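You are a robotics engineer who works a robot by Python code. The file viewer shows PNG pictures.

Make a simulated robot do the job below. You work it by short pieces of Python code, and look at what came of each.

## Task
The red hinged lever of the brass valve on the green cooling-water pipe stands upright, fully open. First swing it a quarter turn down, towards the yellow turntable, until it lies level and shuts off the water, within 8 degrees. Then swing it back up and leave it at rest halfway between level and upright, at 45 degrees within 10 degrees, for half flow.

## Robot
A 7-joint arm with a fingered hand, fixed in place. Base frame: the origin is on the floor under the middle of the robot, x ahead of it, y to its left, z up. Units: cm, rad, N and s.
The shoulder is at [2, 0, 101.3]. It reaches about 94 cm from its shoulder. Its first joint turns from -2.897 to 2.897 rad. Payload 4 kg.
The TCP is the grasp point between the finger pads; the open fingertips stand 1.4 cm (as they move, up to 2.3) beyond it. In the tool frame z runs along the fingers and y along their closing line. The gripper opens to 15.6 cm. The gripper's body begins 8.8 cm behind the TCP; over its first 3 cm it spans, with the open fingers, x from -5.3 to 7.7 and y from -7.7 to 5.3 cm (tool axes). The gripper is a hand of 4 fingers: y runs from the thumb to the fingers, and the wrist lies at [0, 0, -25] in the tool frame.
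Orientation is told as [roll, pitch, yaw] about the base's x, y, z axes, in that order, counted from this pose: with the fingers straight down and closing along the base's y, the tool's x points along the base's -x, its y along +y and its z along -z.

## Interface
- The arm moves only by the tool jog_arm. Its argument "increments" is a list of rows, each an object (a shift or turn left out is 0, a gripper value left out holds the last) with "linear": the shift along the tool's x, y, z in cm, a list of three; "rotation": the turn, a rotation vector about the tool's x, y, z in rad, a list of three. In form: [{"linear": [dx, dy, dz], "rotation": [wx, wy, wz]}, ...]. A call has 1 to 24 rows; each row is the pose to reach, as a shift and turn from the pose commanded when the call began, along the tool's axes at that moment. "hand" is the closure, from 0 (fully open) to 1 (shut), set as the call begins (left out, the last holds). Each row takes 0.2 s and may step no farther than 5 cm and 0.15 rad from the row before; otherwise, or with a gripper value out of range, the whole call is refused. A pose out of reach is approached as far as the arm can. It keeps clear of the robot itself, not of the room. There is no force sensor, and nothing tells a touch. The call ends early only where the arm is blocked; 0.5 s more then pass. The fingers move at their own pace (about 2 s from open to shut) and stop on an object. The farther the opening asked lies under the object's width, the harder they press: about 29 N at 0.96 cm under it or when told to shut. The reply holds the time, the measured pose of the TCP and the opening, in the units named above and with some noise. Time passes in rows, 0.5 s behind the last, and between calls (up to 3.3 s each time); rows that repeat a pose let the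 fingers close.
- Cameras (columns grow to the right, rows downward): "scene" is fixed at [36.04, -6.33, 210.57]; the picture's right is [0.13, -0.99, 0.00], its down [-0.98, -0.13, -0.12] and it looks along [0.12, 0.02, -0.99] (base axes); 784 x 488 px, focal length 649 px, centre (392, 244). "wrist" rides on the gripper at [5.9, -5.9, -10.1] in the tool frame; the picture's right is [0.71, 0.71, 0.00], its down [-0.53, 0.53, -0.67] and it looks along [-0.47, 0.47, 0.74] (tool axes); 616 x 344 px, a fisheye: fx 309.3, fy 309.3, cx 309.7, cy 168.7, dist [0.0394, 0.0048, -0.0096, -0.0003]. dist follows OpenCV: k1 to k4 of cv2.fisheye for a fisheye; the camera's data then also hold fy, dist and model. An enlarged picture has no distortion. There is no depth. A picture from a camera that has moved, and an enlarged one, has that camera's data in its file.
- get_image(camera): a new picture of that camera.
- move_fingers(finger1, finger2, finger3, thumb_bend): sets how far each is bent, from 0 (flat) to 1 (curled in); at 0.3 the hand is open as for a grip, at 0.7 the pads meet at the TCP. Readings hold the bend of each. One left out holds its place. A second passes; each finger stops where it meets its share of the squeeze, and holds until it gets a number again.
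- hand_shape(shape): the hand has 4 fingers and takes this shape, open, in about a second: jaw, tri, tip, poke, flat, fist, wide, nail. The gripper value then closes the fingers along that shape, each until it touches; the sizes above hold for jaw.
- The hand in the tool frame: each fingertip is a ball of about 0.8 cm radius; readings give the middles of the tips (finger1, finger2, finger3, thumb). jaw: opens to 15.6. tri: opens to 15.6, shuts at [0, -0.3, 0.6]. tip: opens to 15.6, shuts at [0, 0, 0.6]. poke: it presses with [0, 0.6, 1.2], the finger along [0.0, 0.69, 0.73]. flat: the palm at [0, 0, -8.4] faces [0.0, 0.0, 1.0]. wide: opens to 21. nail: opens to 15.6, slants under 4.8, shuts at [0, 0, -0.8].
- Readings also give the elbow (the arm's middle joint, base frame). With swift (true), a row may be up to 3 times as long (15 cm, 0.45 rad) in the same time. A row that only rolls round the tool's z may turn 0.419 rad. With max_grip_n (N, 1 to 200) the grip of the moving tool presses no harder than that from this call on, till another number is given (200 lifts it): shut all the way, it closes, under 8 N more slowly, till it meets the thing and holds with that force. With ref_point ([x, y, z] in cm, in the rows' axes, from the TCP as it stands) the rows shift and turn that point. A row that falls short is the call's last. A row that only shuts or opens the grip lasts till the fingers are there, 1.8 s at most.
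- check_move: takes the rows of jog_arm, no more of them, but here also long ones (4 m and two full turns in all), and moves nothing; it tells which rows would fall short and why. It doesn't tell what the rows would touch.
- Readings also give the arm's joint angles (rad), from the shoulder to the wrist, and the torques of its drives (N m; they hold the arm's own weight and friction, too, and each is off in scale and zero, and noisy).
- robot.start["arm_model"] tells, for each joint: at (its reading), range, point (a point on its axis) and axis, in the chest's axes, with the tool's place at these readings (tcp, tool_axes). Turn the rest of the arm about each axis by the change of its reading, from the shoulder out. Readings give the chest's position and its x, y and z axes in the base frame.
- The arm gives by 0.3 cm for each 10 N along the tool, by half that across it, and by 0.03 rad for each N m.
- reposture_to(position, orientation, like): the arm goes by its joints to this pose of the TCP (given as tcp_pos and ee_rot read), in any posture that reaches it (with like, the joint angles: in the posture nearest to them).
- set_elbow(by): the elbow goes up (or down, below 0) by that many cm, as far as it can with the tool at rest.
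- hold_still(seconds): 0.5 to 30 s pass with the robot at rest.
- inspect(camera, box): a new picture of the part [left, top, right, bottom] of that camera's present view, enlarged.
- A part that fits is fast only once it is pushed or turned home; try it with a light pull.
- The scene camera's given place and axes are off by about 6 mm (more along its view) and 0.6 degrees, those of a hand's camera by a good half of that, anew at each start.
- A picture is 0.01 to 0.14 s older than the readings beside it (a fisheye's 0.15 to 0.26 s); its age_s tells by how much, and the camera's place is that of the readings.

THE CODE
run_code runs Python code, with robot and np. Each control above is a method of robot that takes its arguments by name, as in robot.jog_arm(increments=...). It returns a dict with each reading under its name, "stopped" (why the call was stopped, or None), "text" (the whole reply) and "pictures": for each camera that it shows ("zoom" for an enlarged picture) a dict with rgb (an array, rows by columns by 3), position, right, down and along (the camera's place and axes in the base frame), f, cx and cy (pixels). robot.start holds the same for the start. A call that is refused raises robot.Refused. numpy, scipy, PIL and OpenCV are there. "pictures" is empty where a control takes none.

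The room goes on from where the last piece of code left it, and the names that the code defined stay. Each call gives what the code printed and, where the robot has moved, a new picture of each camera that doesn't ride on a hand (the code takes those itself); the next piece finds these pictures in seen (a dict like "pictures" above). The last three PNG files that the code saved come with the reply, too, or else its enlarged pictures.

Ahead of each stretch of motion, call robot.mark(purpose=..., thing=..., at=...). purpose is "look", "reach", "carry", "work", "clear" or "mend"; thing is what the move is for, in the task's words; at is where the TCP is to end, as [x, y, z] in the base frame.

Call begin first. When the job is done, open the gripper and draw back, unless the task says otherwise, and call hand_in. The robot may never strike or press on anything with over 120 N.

Request:
begin()

```text
The code runs in /workdir/runs/start0.
t: 0.0
tcp_pos: [52.78, -6.11, 109.38]
ee_rot: [0.0, 0.0, 0.0]
gripper_width: 15.59
shape: jaw
bend: [0.3, 0.3, 0.3, 0.3]
fingertips: [[8.54, 0.03, 0.58], [0.01, 8.56, 0.61], [-8.66, -0.01, 0.58], [0.01, -8.62, 0.54]]
joint angles: [0.785, 0.52, 1.045, 1.215, 2.695, -1.639, 1.735]
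joint torques: [0.87, -13.1, 3.03, -5.91, 0.09, -0.25, 0.01]
elbow: [16.8, -10.24, 128.71]
chest position: [-0.03, 0.02, 101.27]
chest axes: [[1.0, 0.0, 0.0], [0.0, 1.0, 0.0], [0.0, 0.0, 1.0]]
at 0 s; pictures: scene
```

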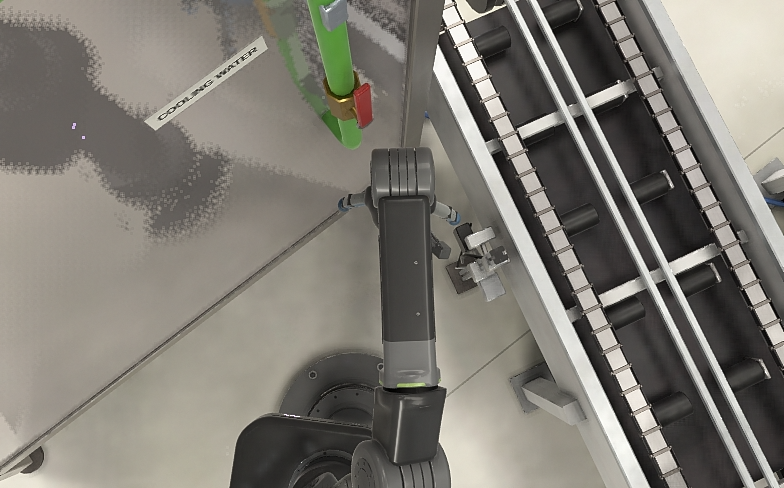

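```python
from PIL import Image
import json
print(robot.start.keys())
print(robot.start['arm_model'])
s=robot.get_image(camera='scene')
print(s['text'])
z=robot.inspect(camera='scene',box=[290,40,410,160])
w=robot.get_image(camera='wrist')
print(w['text'])
for k,v in w['pictures']['wrist'].items():
    if k!='rgb': print(k,v)
Image.fromarray(z['pictures']['zoom']['rgb']).save('z0.png')
Image.fromarray(w['pictures']['wrist']['rgb']).resize((1232,688),Image.LANCZOS).save('w0.png')
Image.fromarray(s['pictures']['scene']['rgb']).resize((1568,976),Image.LANCZOS).save('s0.png')
```

```text
dict_keys(['stopped', 'text', 't', 'tcp_pos', 'ee_rot', 'gripper_width', 'shape', 'bend', 'fingertips', 'joint angles', 'joint torques', 'elbow', 'chest position', 'chest axes', 'pictures', 'arm_model'])
{'at': [0.78505, 0.52081, 1.04563, 1.21457, 2.69531, -1.63904, 1.73486], 'range': [[-2.86234, 2.86234], [-1.46608, 2.05949], [-2.56563, 2.56563], [0.03491, 2.56563], [-2.86234, 2.86234], [-2.00713, 0.95993], [-3.00197, 3.00197]], 'point': [[2.0, 0.0, -16.47], [2.0, 0.0, 0.0], [5.44, -3.44, 8.47], [16.89, -10.32, 27.32], [28.4, -10.05, 31.47], [52.78, -6.02, 33.18], [52.79, -6.02, 26.18]], 'axis': [[0.0, 0.0, -1.0], [0.7069, 0.7073, 0.0], [0.352, -0.3518, 0.8674], [-0.1763, 0.8852, 0.4305], [0.9843, 0.1627, 0.0687], [0.1631, -0.9866, 0.0001], [0.0005, 0.0, -1.0]], 'slides': [False, False, False, False, False, False, False], 'tcp': [52.79, -6.02, 8.14], 'tool_axes': [[-1.0, 0.0003, -0.0005], [0.0003, 1.0, 0.0], [0.0005, 0.0, -1.0]]}
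taken
taken
position [ 46.99 -11.85 119.48]
right [-0.707   0.7072 -0.0017]
down [0.5251 0.5266 0.6685]
along [ 0.4736  0.4717 -0.7437]
f 309.3
cx 309.7
cy 168.7
fy 309.3
dist [ 0.0394  0.0048 -0.0096 -0.0003]
model fisheye
age_s 0.23
at 0 s; pictures: z0.png, w0.png, s0.png
```

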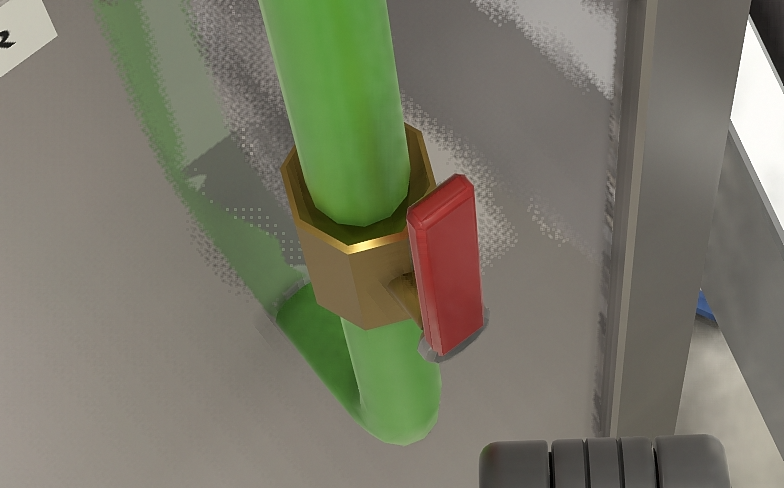

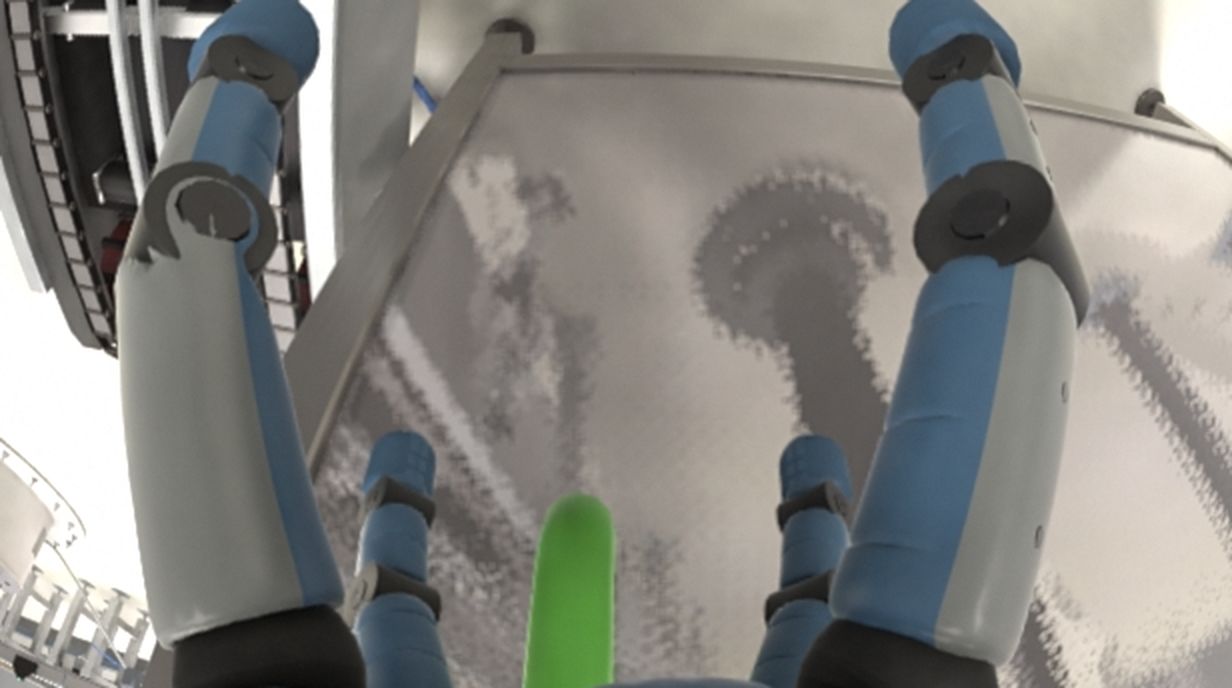

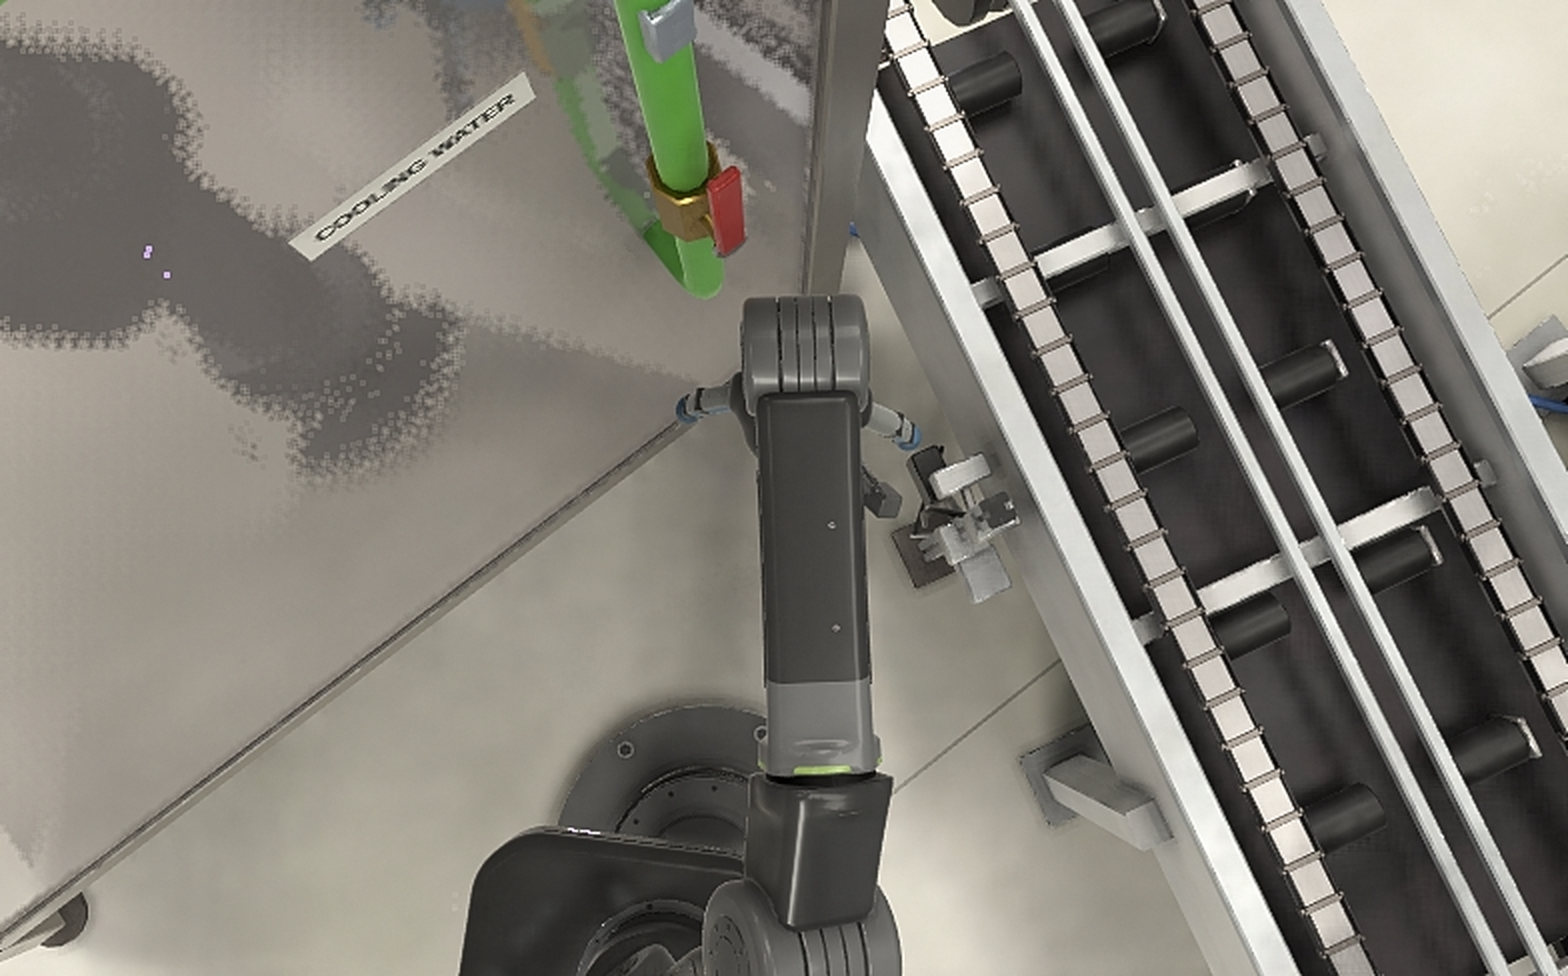

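```python
import cv2
from scipy.spatial.transform import Rotation as Rot
np.set_printoptions(precision=3,suppress=True)
S=s['pictures']['scene']; W0=w['pictures']['wrist']; Z0=z['pictures']['zoom']
def ray(c,u,v):
    R=np.array([c['right'],c['down'],c['along']]).T
    if c.get('model')=='fisheye':
        K=np.array([[c['f'],0,c['cx']],[0,c['fy'],c['cy']],[0,0,1.]])
        p=cv2.fisheye.undistortPoints(np.array([[[u,v]]],float),K,np.array(c['dist'],float))[0,0]
        d=np.array([p[0],p[1],1])
    else:
        d=np.array([(u-c['cx'])/c['f'],(v-c['cy'])/c['f'],1])
    d=R@d
    return np.array(c['position'],float),d/np.linalg.norm(d)
def proj(c,P):
    R=np.array([c['right'],c['down'],c['along']])
    q=(np.atleast_2d(P)-np.array(c['position']))@R.T
    if c.get('model')=='fisheye':
        r=np.hypot(q[:,0],q[:,1]); th=np.arctan2(r,q[:,2]); k=c['dist']
        td=th*(1+k[0]*th**2+k[1]*th**4+k[2]*th**6+k[3]*th**8)
        return np.c_[c['cx']+c['f']*td*q[:,0]/r,c['cy']+c['fy']*td*q[:,1]/r]
    return np.c_[c['cx']+c['f']*q[:,0]/q[:,2],c['cy']+c['f']*q[:,1]/q[:,2]]
def atz(c,u,v,zz):
    o,d=ray(c,u,v); return o+d*(zz-o[2])/d[2]
def tri(obs):
    A=np.zeros((3,3));b=np.zeros(3);rs=[]
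    for c,u,v in obs:
        o,d=ray(c,u,v);M=np.eye(3)-np.outer(d,d);A+=M;b+=M@o;rs.append((o,M))
    p=np.linalg.solve(A,b)
    return p,[np.linalg.norm(M@(p-o)) for o,M in rs]
for k,v in S.items():
    if k!='rgb': print(k,v)
for k,v in Z0.items():
    if k!='rgb': print(k,v)
for zz in (0,10,15):
    a=atz(S,20,458,zz);b=atz(S,335,212,zz);print(zz,a,b,np.degrees(np.arctan2(*(b-a)[[1,0]])))
    print('  wrist',atz(W0,251,35,zz),atz(W0,445,42,zz),atz(W0,576,51,zz))
print('elbow bottom of pipe',tri([(S,351,147),(W0,290,247)]))
print('foot',tri([(S,32,460),(W0,575,50)]))
for zz in (100,110,120,130,140):
    print(zz,atz(Z0,440,200,zz),atz(Z0,455,335,zz),atz(Z0,355,190,zz))
for i,b in enumerate([[200,0,440,150],[660,100,784,260],[420,180,560,320]]):
    zz=robot.inspect(camera='scene',box=b)
    Image.fromarray(zz['pictures']['zoom']['rgb']).save(f'z{i+1}.png')
```

```text
position [ 36.04  -6.33 210.57]
right [ 0.127 -0.992  0.   ]
down [-0.984 -0.126 -0.123]
along [ 0.122  0.016 -0.992]
f 648.6
cx 392.0
cy 244.0
age_s 0.042
position [ 36.04  -6.33 210.57]
right [ 0.127 -0.992  0.   ]
down [-0.984 -0.126 -0.123]
along [ 0.122  0.016 -0.992]
f 2637.7
cx 562.8
cy 829.6
age_s 0.042
0 [-20.123 104.385   0.   ] [70.057 16.935  0.   ] -44.119749497612304
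  wrist [89.464 -2.284  0.   ] [34.079 53.684  0.   ] [-22.706 100.88    0.   ]
10 [-17.455  99.128  10.   ] [68.442 15.83  10.   ] -44.11974949761229
  wrist [85.909 -3.084 10.   ] [35.16  48.199 10.   ] [-16.873  91.445  10.   ]
15 [-16.122  96.499  15.   ] [67.634 15.278 15.   ] -44.1197494976123
  wrist [84.131 -3.485 15.   ] [35.7   45.456 15.   ] [-13.956  86.727  15.   ]
elbow bottom of pipe (array([ 65.015,   4.088, 103.503]), [np.float64(0.37030542429361046), np.float64(0.37030542429357727)])
foot (array([-20.581,  99.062,   1.65 ]), [np.float64(0.9951524534310059), np.float64(0.9951524534310021)])
100 [ 76.336   4.205 100.   ] [ 70.409   2.76  100.   ] [ 76.315   7.937 100.   ]
110 [ 72.691   3.253 110.   ] [ 67.301   1.938 110.   ] [ 72.673   6.647 110.   ]
120 [ 69.047   2.3   120.   ] [ 64.193   1.116 120.   ] [ 69.03    5.356 120.   ]
130 [ 65.403   1.347 130.   ] [ 61.084   0.294 130.   ] [ 65.388   4.066 130.   ]
140 [ 61.758   0.394 140.   ] [ 57.976  -0.528 140.   ] [ 61.745   2.776 140.   ]
at 0 s; pictures: z1.png, z2.png, z3.png
```

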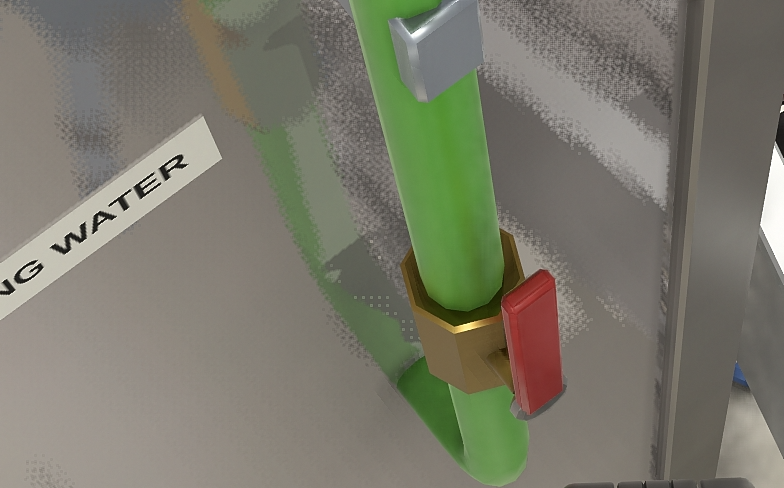

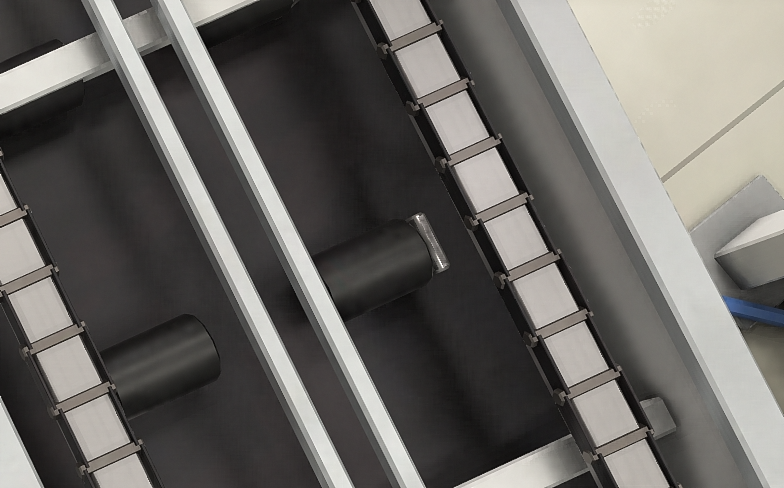

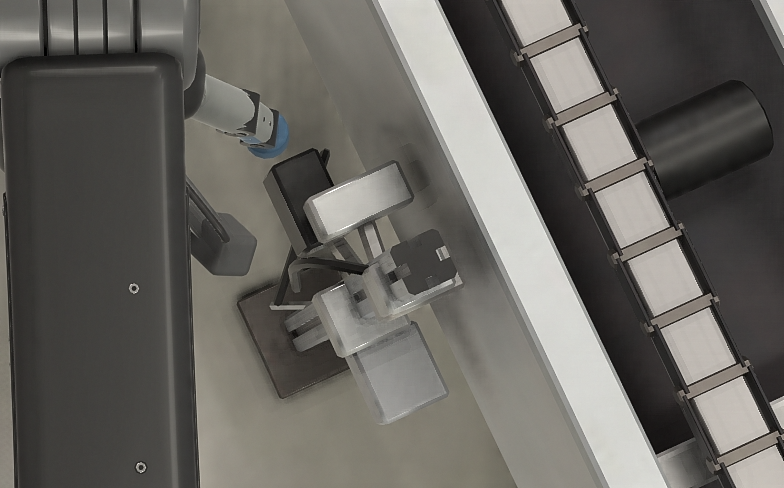

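```python
for i,b in enumerate([[0,150,160,344],[0,0,220,200],[470,0,616,344]]):
    zz=robot.inspect(camera='wrist',box=b)
    Image.fromarray(zz['pictures']['zoom']['rgb']).save(f'z{i+1}.png')
for uv in [(0,343),(0,170),(615,343),(615,170),(308,343)]:
    print(uv,ray(W0,*uv)[1])
```

```text
(0, 343) [ 0.993 -0.11  -0.037]
(0, 170) [ 0.853 -0.314 -0.417]
(615, 343) [-0.098  0.994 -0.046]
(615, 170) [-0.303  0.852 -0.428]
(308, 343) [ 0.683  0.675 -0.278]
at 0 s; pictures: z1.png, z2.png, z3.png
```

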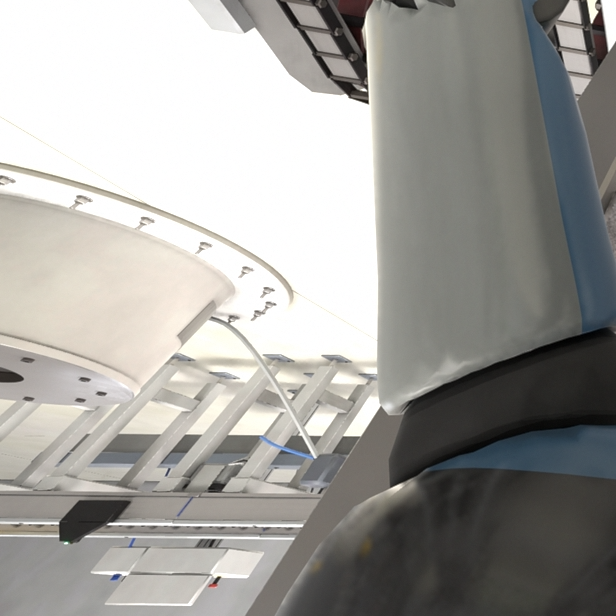

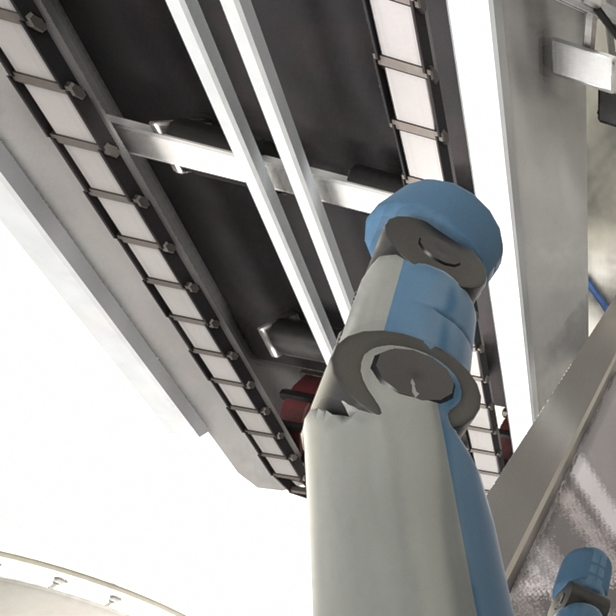

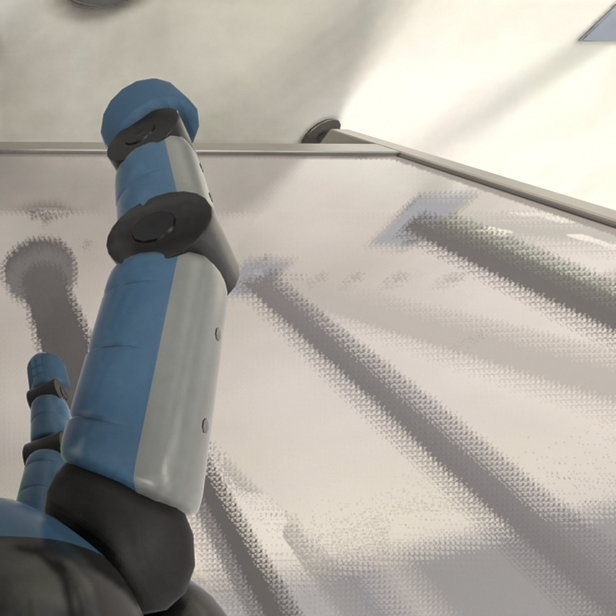

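```python
AM=robot.start['arm_model']
q0=np.array(AM['at']); PT=np.array(AM['point']); AX=np.array(AM['axis']); AX/=np.linalg.norm(AX,axis=1)[:,None]
CH=np.array([0,0,101.3]); RNG=np.array(AM['range'])
def fk(q):
    R=np.eye(3);p=np.zeros(3);pts=[]
    for i in range(7):
        pts.append(R@PT[i]+p+CH)
        Ri=Rot.from_rotvec(AX[i]*(q[i]-q0[i])).as_matrix()
        p=R@(PT[i]-Ri@PT[i])+p; R=R@Ri
    return R@np.array(AM['tcp'])+p+CH, R@np.array(AM['tool_axes']).T, pts
R0=np.diag([-1.,1,-1])
def Rof(e): return Rot.from_euler('xyz',e).as_matrix()@R0
def eul(R): return Rot.from_matrix(R@R0.T).as_euler('xyz')
def ik(p,R,q):
    q=q.copy()
    for it in range(60):
        pp,RR,_=fk(q)
        e=np.r_[(p-pp)/30,Rot.from_matrix(R@RR.T).as_rotvec()]
        if np.linalg.norm(e)<1e-4:break
        J=np.zeros((6,7))
        for i in range(7):
            d=q.copy();d[i]+=1e-5;p2,R2,_=fk(d)
            J[:,i]=np.r_[(p2-pp)/30,Rot.from_matrix(R2@RR.T).as_rotvec()]/1e-5
        q=np.clip(q+J.T@np.linalg.solve(J@J.T+1e-4*np.eye(6),e),RNG[:,0],RNG[:,1])
    return q,np.linalg.norm(e)
def rows_for(poses,p0,Rc):
    return [dict(linear=(Rc.T@(p-p0)).tolist(),rotation=Rot.from_matrix(Rc.T@R).as_rotvec().tolist()) for p,R in poses]
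az=np.radians(45.9); n=np.array([np.cos(az),np.sin(az),0]); t=np.array([-n[1],n[0],0]); U=np.array([0,0,1.])
Rg=np.c_[-U,t,n]
pc=np.array(robot.start['tcp_pos'],float); Rc=Rof(robot.start['ee_rot'])
# pipe axis from two bearings
def bearing_line(c,uvs):
    o=np.array(c['position'])[:2]; ds=[ray(c,*uv)[1][:2] for uv in uvs]; a=np.mean([np.arctan2(d[1],d[0]) for d in ds]); print([np.degrees(np.arctan2(d[1],d[0])) for d in ds]); return o,a
o1,a1=bearing_line(Z0,[(260,0),(386,0),(300,170),(407,150)])
o2,a2=bearing_line(W0,[(264,340),(306.5,340),(268,290),(307,290)])
k=np.linalg.solve(np.c_[[np.cos(a1),np.sin(a1)],[-np.cos(a2),-np.sin(a2)]],o2-o1); pipe=o1+k[0]*np.array([np.cos(a1),np.sin(a1)]);print(pipe,k)
def on_n(c,u,v,dn):
    o,d=ray(c,u,v); return o+d*(dn-n@o)/(n@d)
print('pipe n,t',pipe@n[:2],pipe@t[:2])
for dn in (43,44,45,46,47):
    print(dn,[(round(p@t,1),round(p[2],1)) for p in [on_n(Z0,420,228,dn),on_n(Z0,474,188,dn),on_n(Z0,440,355,dn),on_n(Z0,484,325,dn)]])
for roll in (0,45,-45,90,-90):
    Rr=Rg@Rot.from_rotvec([0,0,np.radians(roll)]).as_matrix()
    pg=31*n-44*t+130*U
    q=q0.copy()
    rv=Rot.from_matrix(Rc.T@Rr).as_rotvec()
    for f in np.linspace(0,1,15):
        q,e=ik(pc+(pg-pc)*f,Rc@Rot.from_rotvec(rv*f).as_matrix(),q)
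    print(roll,np.linalg.norm(rv),q,e,fk(q)[2][3])
```

```text
[np.float64(22.060496330930988), np.float64(16.036899302050156), np.float64(22.308567512286405), np.float64(16.146280170019)]
[np.float64(36.68280041958819), np.float64(44.38289009635746), np.float64(36.66504896090339), np.float64(44.408649169511776)]
[65.332  3.835] [31.006 24.134]
pipe n,t 48.219823611560436 -44.247956256013644
43 [(np.float64(-43.2), np.float64(139.9)), (np.float64(-45.1), np.float64(139.8)), (np.float64(-43.2), np.float64(128.2)), (np.float64(-45.0), np.float64(127.8))]
44 [(np.float64(-43.7), np.float64(136.8)), (np.float64(-45.7), np.float64(136.7)), (np.float64(-43.7), np.float64(124.5)), (np.float64(-45.6), np.float64(124.1))]
45 [(np.float64(-44.3), np.float64(133.6)), (np.float64(-46.4), np.float64(133.5)), (np.float64(-44.3), np.float64(120.9)), (np.float64(-46.3), np.float64(120.4))]
46 [(np.float64(-44.9), np.float64(130.5)), (np.float64(-47.0), np.float64(130.4)), (np.float64(-44.9), np.float64(117.2)), (np.float64(-46.9), np.float64(116.8))]
47 [(np.float64(-45.4), np.float64(127.3)), (np.float64(-47.7), np.float64(127.2)), (np.float64(-45.5), np.float64(113.5)), (np.float64(-47.6), np.float64(113.1))]
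0 1.7234319128543858 [ 1.6    1.3    2.115  1.686  2.862 -0.713  0.791] 8.877503870802221e-05 [  4.265 -30.947 111.87 ]
45 1.5708580105541055 [ 1.6    1.3    2.115  1.686  2.862 -0.713  1.576] 7.392438612793905e-05 [  4.268 -30.947 111.868]
-45 2.103487717801956 [ 1.545  1.384  2.182  1.687  2.678 -0.745  0.132] 2.9798632295087617e-08 [  5.874 -31.513 109.453]
90 1.712203974409328 [ 1.6    1.3    2.115  1.686  2.862 -0.713  2.361] 5.394897896231425e-05 [  4.268 -30.948 111.865]
-90 2.604232925178314 [ 1.394  1.563  2.354  1.687  2.305 -0.874 -0.421] 1.4385227944562442e-07 [ 10.309 -31.58  104.171]
at 0 s; pictures: none, as the robot has not moved
```

```python
mask=np.ones((344,616),np.uint8)
for poly in ([(115,0),(155,0),(160,30),(140,60),(135,130),(172,300),(185,344),(85,344),(62,260),(60,130),(95,30)],
             [(450,0),(490,0),(510,30),(530,100),(545,150),(510,320),(500,344),(400,344),(420,270),(462,130),(462,50),(445,20)],
             [(185,215),(218,215),(222,344),(175,344)],[(390,215),(425,215),(425,344),(378,344)]):
    cv2.fillPoly(mask,[np.array(poly,np.int32)],0)
Rcam=Rc.T@np.array([W0['right'],W0['down'],W0['along']]).T; pcam=Rc.T@(np.array(W0['position'])-pc)
def wcam(p,R):
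    M=R@Rcam; c=dict(W0); c.update(position=p+R@pcam,right=M[:,0],down=M[:,1],along=M[:,2]); return c
def cover(p,R,el=-12):
    c=wcam(p,R); out=''
    for a in range(-110,150,5):
        d=np.array([np.cos(np.radians(a))*np.cos(np.radians(el)),np.sin(np.radians(a))*np.cos(np.radians(el)),np.sin(np.radians(el))])
        u,v=proj(c,c['position']+100*d)[0]
        out+= '#' if (d@c['along']>0.2 and 0<=u<615 and 0<=v<343 and mask[int(v),int(u)]) else '.'
    return out
print(' '*10+''.join(f'{a:<6d}' for a in range(-110,150,30)))
for roll in (-45,0,45,90):
    Rr=Rg@Rot.from_rotvec([0,0,np.radians(roll)]).as_matrix(); rv=Rot.from_matrix(Rc.T@Rr).as_rotvec()
    for f in np.linspace(0,1,6):
        print(f'{roll:4d} {f:.1f}  '+cover(pc,Rc@Rot.from_rotvec(rv*f).as_matrix()))
    print()
for r in (30,45,60,90):
    for pit in (0,15,30):
        R=Rot.from_rotvec(-t*np.radians(pit)).as_matrix()@Rc@Rot.from_rotvec([0,0,np.radians(r)]).as_matrix()
        print(f'{r:4d} {pit:3d}  '+cover(pc,R))
im=W0['rgb'].astype(float); g=im.mean(2,keepdims=True); 
Image.fromarray(np.clip(g+(im-g)*4,0,255).astype(np.uint8)).resize((1232,688),Image.LANCZOS).save('a.png')
im=S['rgb'].astype(float); g=im.mean(2,keepdims=True); 
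Image.fromarray(np.clip(g+(im-g)*4,0,255).astype(np.uint8)).resize((1176,732),Image.LANCZOS).save('b.png')
```

```text
-110  -80   -50   -20   10    40    70    100   130   
 -45 0.0  ....................###...............####..........
 -45 0.2  ....................###....#..######.....###........
 -45 0.4  ......................##..############.....#........
 -45 0.6  ............................###########.............
 -45 0.8  ...............................##########...........
 -45 1.0  ..................................############......

   0 0.0  ....................###...............####..........
   0 0.2  ....................###....#.######.....###.........
   0 0.4  ....................###...############...###........
   0 0.6  ..........................############....###.......
   0 0.8  .................................#####....###.......
   0 1.0  .........................................#####......

  45 0.0  ....................###...............####..........
  45 0.2  ....................##....#.######......###.........
  45 0.4  ....................##...############...###.........
  45 0.6  ....................###..############..####.........
  45 0.8  ....................................................
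  45 1.0  ....................................................

  90 0.0  ....................###...............####..........
  90 0.2  ....................##.....#######.....###..........
  90 0.4  ...................##...#############..####.........
  90 0.6  ..................###...#############...............
  90 0.8  ..................###...#######.....................
  90 1.0  .................####...............................

  30   0  ..............###...............####................
  30  15  ...............##......######.....####..............
  30  30  ...............###...#.#########....###.............
  45   0  ...........###...............####...................
  45  15  ............###.....######......###.................
  45  30  .............##......#########....####..............
  60   0  ........###...............####......................
  60  15  .........###.....######......####...................
  60  30  ..................#######.#.....####................
  90   0  ..###...............####............................
  90  15  .......................####.........................
  90  30  ................##.........####.....................
at 0 s; pictures: a.png, b.png
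```

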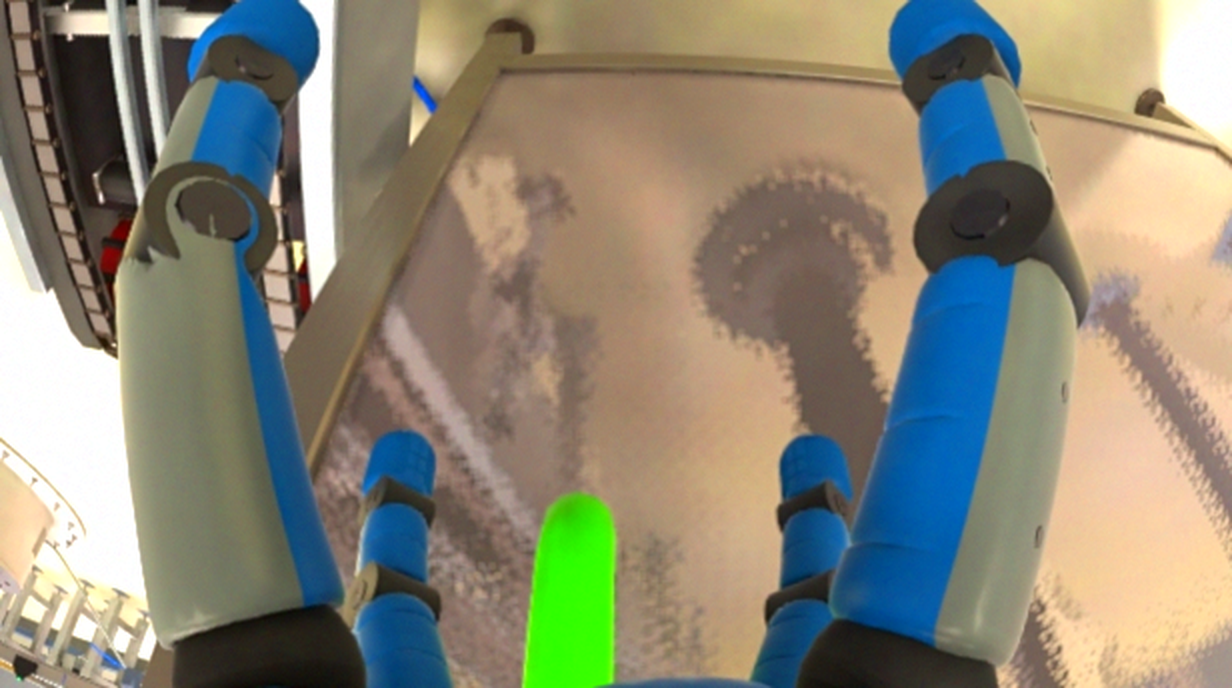

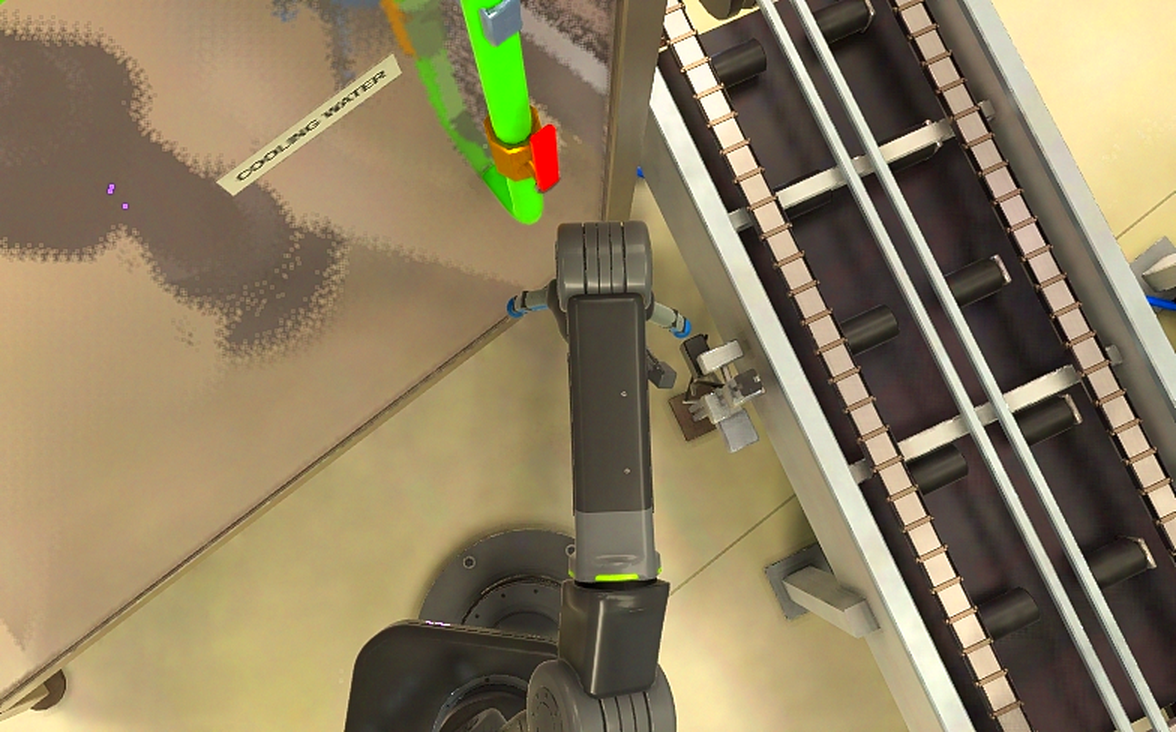

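```python
print(' '*14+''.join(f'{a:<6d}' for a in range(-110,150,30)))
for r,pit in ((45,0),(45,10),(45,20),(60,0),(60,10),(75,0),(75,10)):
    R=Rot.from_rotvec(-t*np.radians(pit)).as_matrix()@Rc@Rot.from_rotvec([0,0,np.radians(r)]).as_matrix()
    for el in (-6,-12,-18,-24,-30):
        print(f'{r:4d} {pit:3d} {el:3d}  '+cover(pc,R,el))
    print()
```

```text
-110  -80   -50   -20   10    40    70    100   130   
  45   0  -6  ............##.................##...................
  45   0 -12  ...........###...............####...................
  45   0 -18  ...........##......######.....####..................
  45   0 -24  ..........##.......######......####.................
  45   0 -30  ........####....#..#######......####................

  45  10  -6  ............##................####..................
  45  10 -12  ............###.....#####......####.................
  45  10 -18  ...........###......######......####................
  45  10 -24  ...........##....#..######.......####...............
  45  10 -30  ..........###....#..#########.....#####.............

  45  20  -6  ............###.....######......###.................
  45  20 -12  ............###...#.######.......###................
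  45  20 -18  ............###...#.#######.#.....###...............
  45  20 -24  ............##....#.##########....#####.............
  45  20 -30  ...........###....##############...###..............

  60   0  -6  .........##.................##......................
  60   0 -12  ........###...............####......................
  60   0 -18  ........##......######.....####.....................
  60   0 -24  .......##.......######......####....................
  60   0 -30  .....####....#..#######......####...................

  60  10  -6  ...........................####.....................
  60  10 -12  .........###......#####.....####....................
  60  10 -18  .........##......######......####...................
  60  10 -24  ........###......#######......####..................
  60  10 -30  .......###....#..##########....######...............

  75   0  -6  ......##.................##.........................
  75   0 -12  .....###...............####.........................
  75   0 -18  .....##......######.....####........................
  75   0 -24  ....##.......######......####.......................
  75   0 -30  ..####....#..#######......####......................

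  75  10  -6  ........................####........................
  75  10 -12  ......###.........#......####.......................
  75  10 -18  ......###.....######......####......................
  75  10 -24  .....###......######........####....................
  75  10 -30  .....##.......#######.##.....#####..................
at 0 s; pictures: none, as the robot has not moved
```

```python
cmd_p=pc.copy(); cmd_R=Rc.copy()
def ease(N): 
    x=np.arange(1,N+1)/N; return 0.5-0.5*np.cos(np.pi*x)
def go(poses,hand=None,check=False,**kw):
    global cmd_p,cmd_R,last
    rows=rows_for(poses,cmd_p,cmd_R)
    if check: return robot.check_move(increments=rows)['text']
    if hand is not None: kw['hand']=hand
    last=robot.jog_arm(increments=rows,**kw)
    cmd_p,cmd_R=poses[-1]
    pm=np.array(last['tcp_pos']);Rm=Rof(last['ee_rot'])
    print(last['text'])
    print('ntz',pm@n,pm@t,pm[2],'err',pm-cmd_p,Rot.from_matrix(Rm@cmd_R.T).as_rotvec())
    return last
def line(p,R,N):
    rv=Rot.from_matrix(cmd_R.T@R).as_rotvec()
    return [(cmd_p+(p-cmd_p)*f,cmd_R@Rot.from_rotvec(rv*f).as_matrix()) for f in ease(N)]
def Rz(a): return Rot.from_rotvec([0,0,np.radians(a)]).as_matrix()
def snap(name,sc=2):
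    c=robot.get_image(camera='wrist')['pictures']['wrist']
    Image.fromarray(c['rgb']).resize((616*sc,344*sc),Image.LANCZOS).save(name); return c
def Rpitch(pit,roll=45): return Rot.from_rotvec(t*np.radians(90-pit)).as_matrix()@Rg@Rz(roll)
R1=Rpitch(15); p1=31*n-43*t+112*U
print(R1,eul(R1))
P=line(p1,R1,10)
print(go(P,check=True))
robot.mark(purpose='reach',thing='red lever of the brass valve',at=p1.tolist())
go(P,hand=0.45)
W1=snap('w1.png')
```

```text
[[-0.983 -0.032  0.18 ]
 [ 0.002  0.983  0.186]
 [-0.183  0.183 -0.966]] [ 0.187 -0.184 -0.002]
every row is in reach
fingertips at the last pose, as now bent (base frame): [[44.1, -7.4, 109.9], [52.3, 1.0, 113.1], [61.0, -7.5, 113.1], [52.8, -15.9, 109.9]]
t: 2.5
tcp_pos: [52.39, -7.51, 112.02]
ee_rot: [0.192, -0.184, -0.006]
gripper_width: 8.59
shape: jaw
bend: [0.48, 0.48, 0.48, 0.48]
fingertips: [[5.15, 0.08, 0.59], [-0.04, 5.05, 0.65], [-5.12, -0.06, 0.61], [-0.04, -5.13, 0.61]]
joint angles: [1.192, 0.661, 1.546, 1.325, 2.616, -1.529, 1.775]
joint torques: [0.82, -11.14, 5.3, -4.8, 0.18, -0.02, 0.01]
elbow: [13.08, -17.36, 126.92]
joints allow a turn about the tool's z of: [1.396, -5.061]
chest position: [-0.03, 0.02, 101.27]
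chest axes: [[1.0, 0.0, 0.0], [0.0, 1.0, 0.0], [0.0, 0.0, 1.0]]
ntz 31.0657429172698 -42.84894184222175 112.02 err [-0.063  0.152  0.02 ] [ 0.005  0.    -0.004]
at 3 s; pictures: scene, w1.png
```

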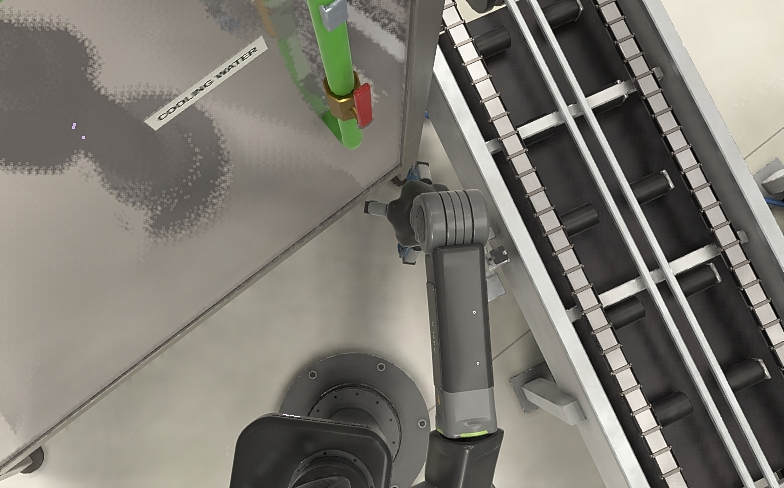

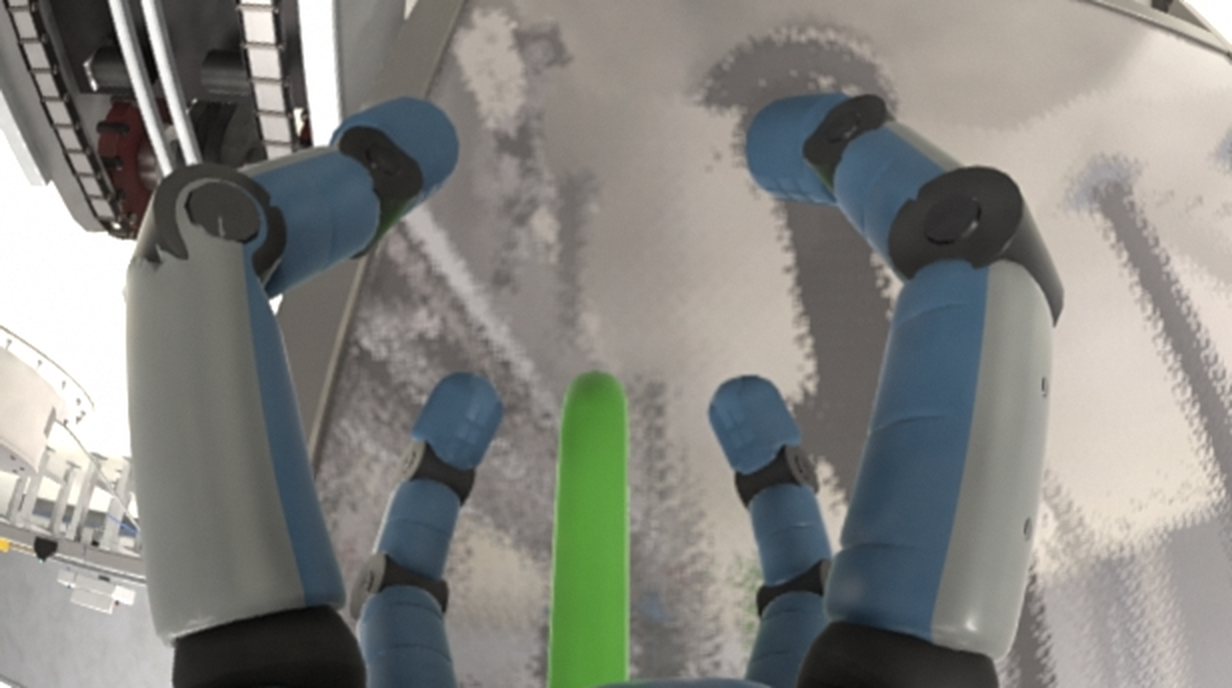

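```python
def sat(c,name,k=3.5,sc=2):
    im=c['rgb'].astype(float); im=im/np.array([1.04,1.0,0.96]); g=im.mean(2,keepdims=True)
    h,wd=im.shape[:2]
    Image.fromarray(np.clip(g+(im-g)*k,0,255).astype(np.uint8)).resize((wd*sc,h*sc),Image.LANCZOS).save(name)
sat(W1,'a.png')
for i,b in enumerate([[0,130,130,344],[430,100,616,344]]):
    zz=robot.inspect(camera='wrist',box=b)
    Image.fromarray(zz['pictures']['zoom']['rgb']).save(f'z{i+1}.png')
def azel(c,u,v):
    d=ray(c,u,v)[1]; return np.degrees([np.arctan2(d[1],d[0]),np.arcsin(d[2])])
print(azel(W1,2,272),azel(W1,0,200),azel(W1,615,260))
```

```text
[-8.012 -3.401] [-12.109 -13.58 ] [99.588 -5.239]
at 3 s; pictures: a.png, z1.png, z2.png
```

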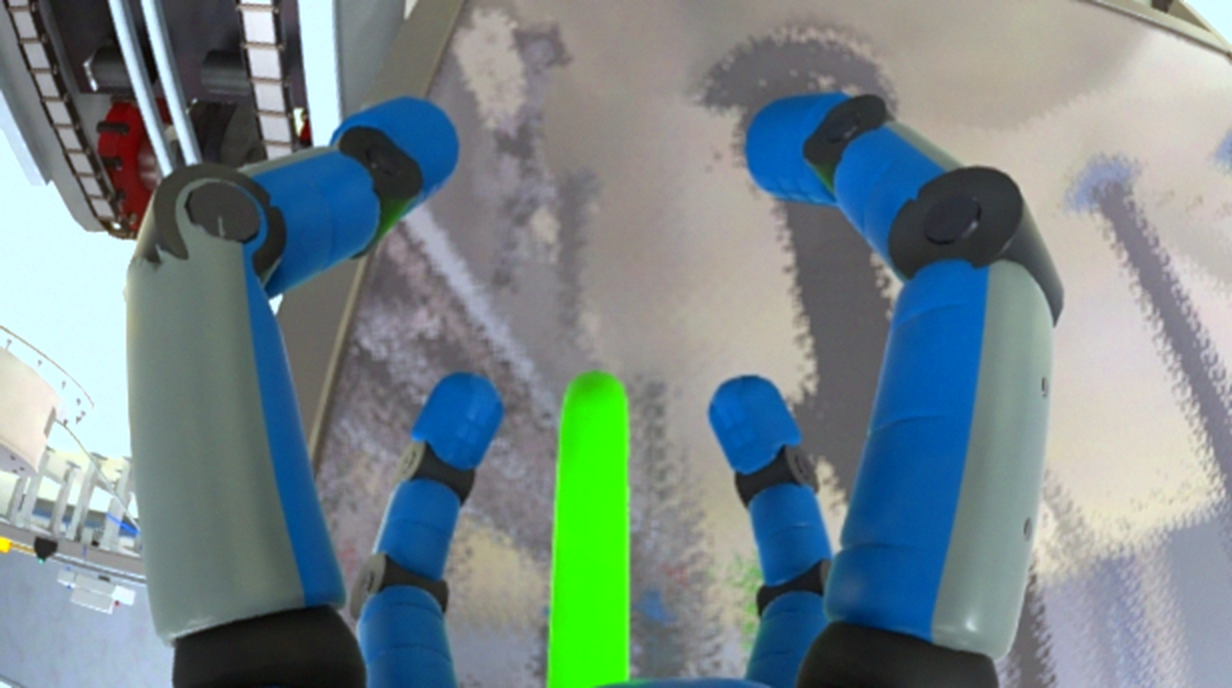

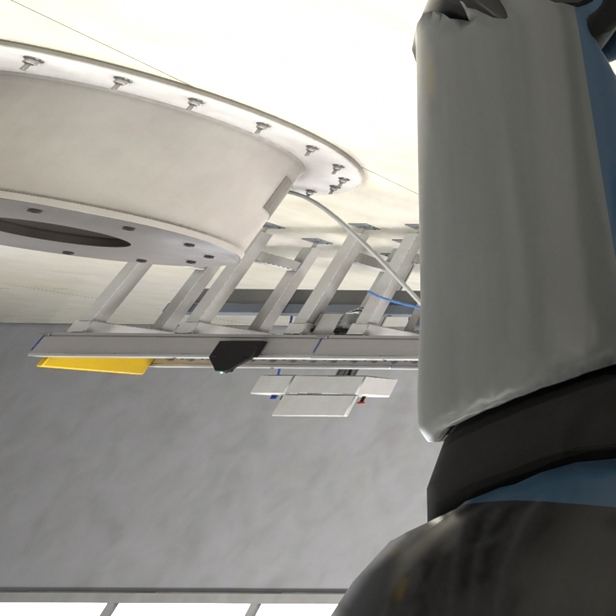

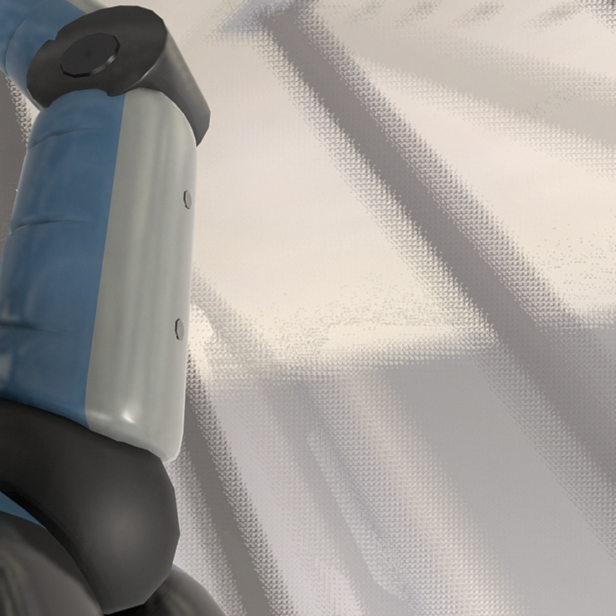

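```python
zz=robot.inspect(camera='wrist',box=[0,235,70,305])
Image.fromarray(zz['pictures']['zoom']['rgb']).save('z1.png')
zz=robot.inspect(camera='wrist',box=[170,200,420,344])
Image.fromarray(zz['pictures']['zoom']['rgb']).save('z2.png')
print(tri([(W0,290,247),(W1,297,186),(S,351,147)]))
```

```text
(array([ 65.109,   3.925, 103.724]), [np.float64(0.21349015232134805), np.float64(0.4354890313624987), np.float64(0.5768235008761229)])
at 3 s; pictures: z1.png, z2.png
```

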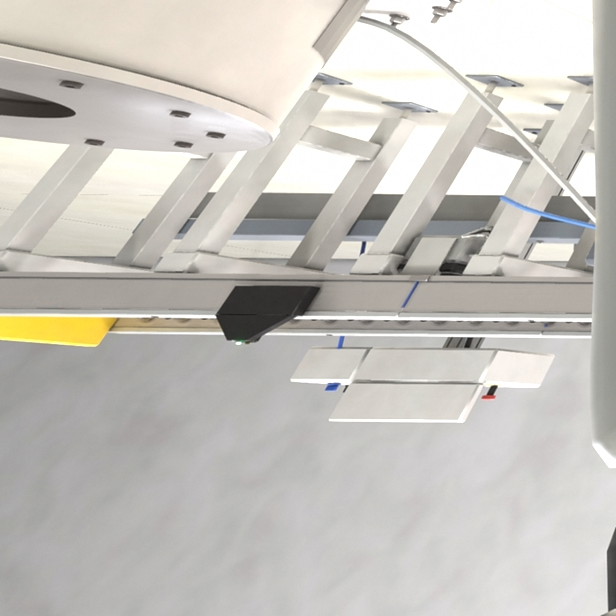

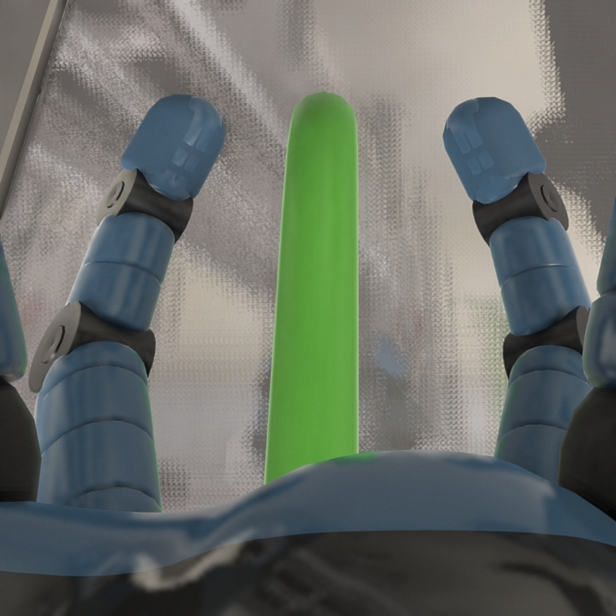

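```python
ims=[]
for b in ([55,110,125,200],[75,290,185,344],[400,290,510,344],[480,100,550,200]):
    zz=robot.inspect(camera='wrist',box=b)['pictures']['zoom']
    im=zz['rgb'].astype(float); g=im.mean(2,keepdims=True)
    im=np.clip((g+(im-g)*2.5)*1.5,0,255).astype(np.uint8)
    ims.append(np.array(Image.fromarray(im).resize((600,600*im.shape[0]//im.shape[1]))))
Hh=max(i.shape[0] for i in ims)
pad=lambda i:np.pad(i,((0,Hh-i.shape[0]),(0,0),(0,0)))
Image.fromarray(np.vstack([np.hstack([pad(ims[0]),pad(ims[3])]),np.hstack([ims[1],ims[2]])])).save('a.png')
for yaw,pit in ((-60,35),(-70,35),(-70,40),(-80,35)):
    R=Rot.from_rotvec(U*np.radians(yaw)).as_matrix()@Rpitch(pit)
    wr=np.array([44,-17,136.]); p=wr+25*R[:,2]
    print(yaw,pit,p,p@n,p@t,go(line(p,R,14),check=True))
    for el in (-6,-15,-24): print(' '*14+cover(p,R,el))
print(' '*14+''.join(f'{a:<6d}' for a in range(-110,150,30)))
```

```text
-60 35 [ 57.907 -20.493 115.521] 25.5817214424757 -55.8463687659535 every row is in reach
fingertips at the last pose, as now bent (base frame): [[56.3, -16.3, 113.0], [62.0, -17.7, 117.2], [60.2, -24.7, 117.2], [54.5, -23.3, 113.0]]
              ........###...##########....###.....................
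              ........##...############...###.....................
              .......###...#############..####....................
-70 35 [ 57.09  -22.855 115.521] 23.316383362312898 -56.90271326104356 every row is in reach
fingertips at the last pose, as now bent (base frame): [[56.2, -18.4, 113.0], [61.6, -20.8, 117.2], [58.6, -27.4, 117.2], [53.2, -25.0, 113.0]]
              ......###...##########....###.......................
              ......##...############...###.......................
              .....###...#############..####......................
-70 40 [ 58.669 -23.562 116.849] 23.90817374791148 -58.52864398252599 every row is in reach
fingertips at the last pose, as now bent (base frame): [[58.0, -19.2, 114.2], [63.0, -21.5, 118.8], [60.1, -28.1, 118.8], [55.0, -25.8, 114.2]]
              ......###...###########...###.......................
              ......###..############...###.......................
              .....####..#############..####......................
-80 35 [ 55.874 -25.039 115.521] 20.902028561213896 -57.54963768024024 every row is in reach
fingertips at the last pose, as now bent (base frame): [[55.7, -20.5, 113.0], [60.6, -23.8, 117.2], [56.6, -29.8, 117.2], [51.7, -26.5, 113.0]]
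              ....###...##########....###.........................
              ....##...############...###.........................
              ...###...#############..####........................
              -110  -80   -50   -20   10    40    70    100   130
at 3 s; pictures: scene, a.png
```

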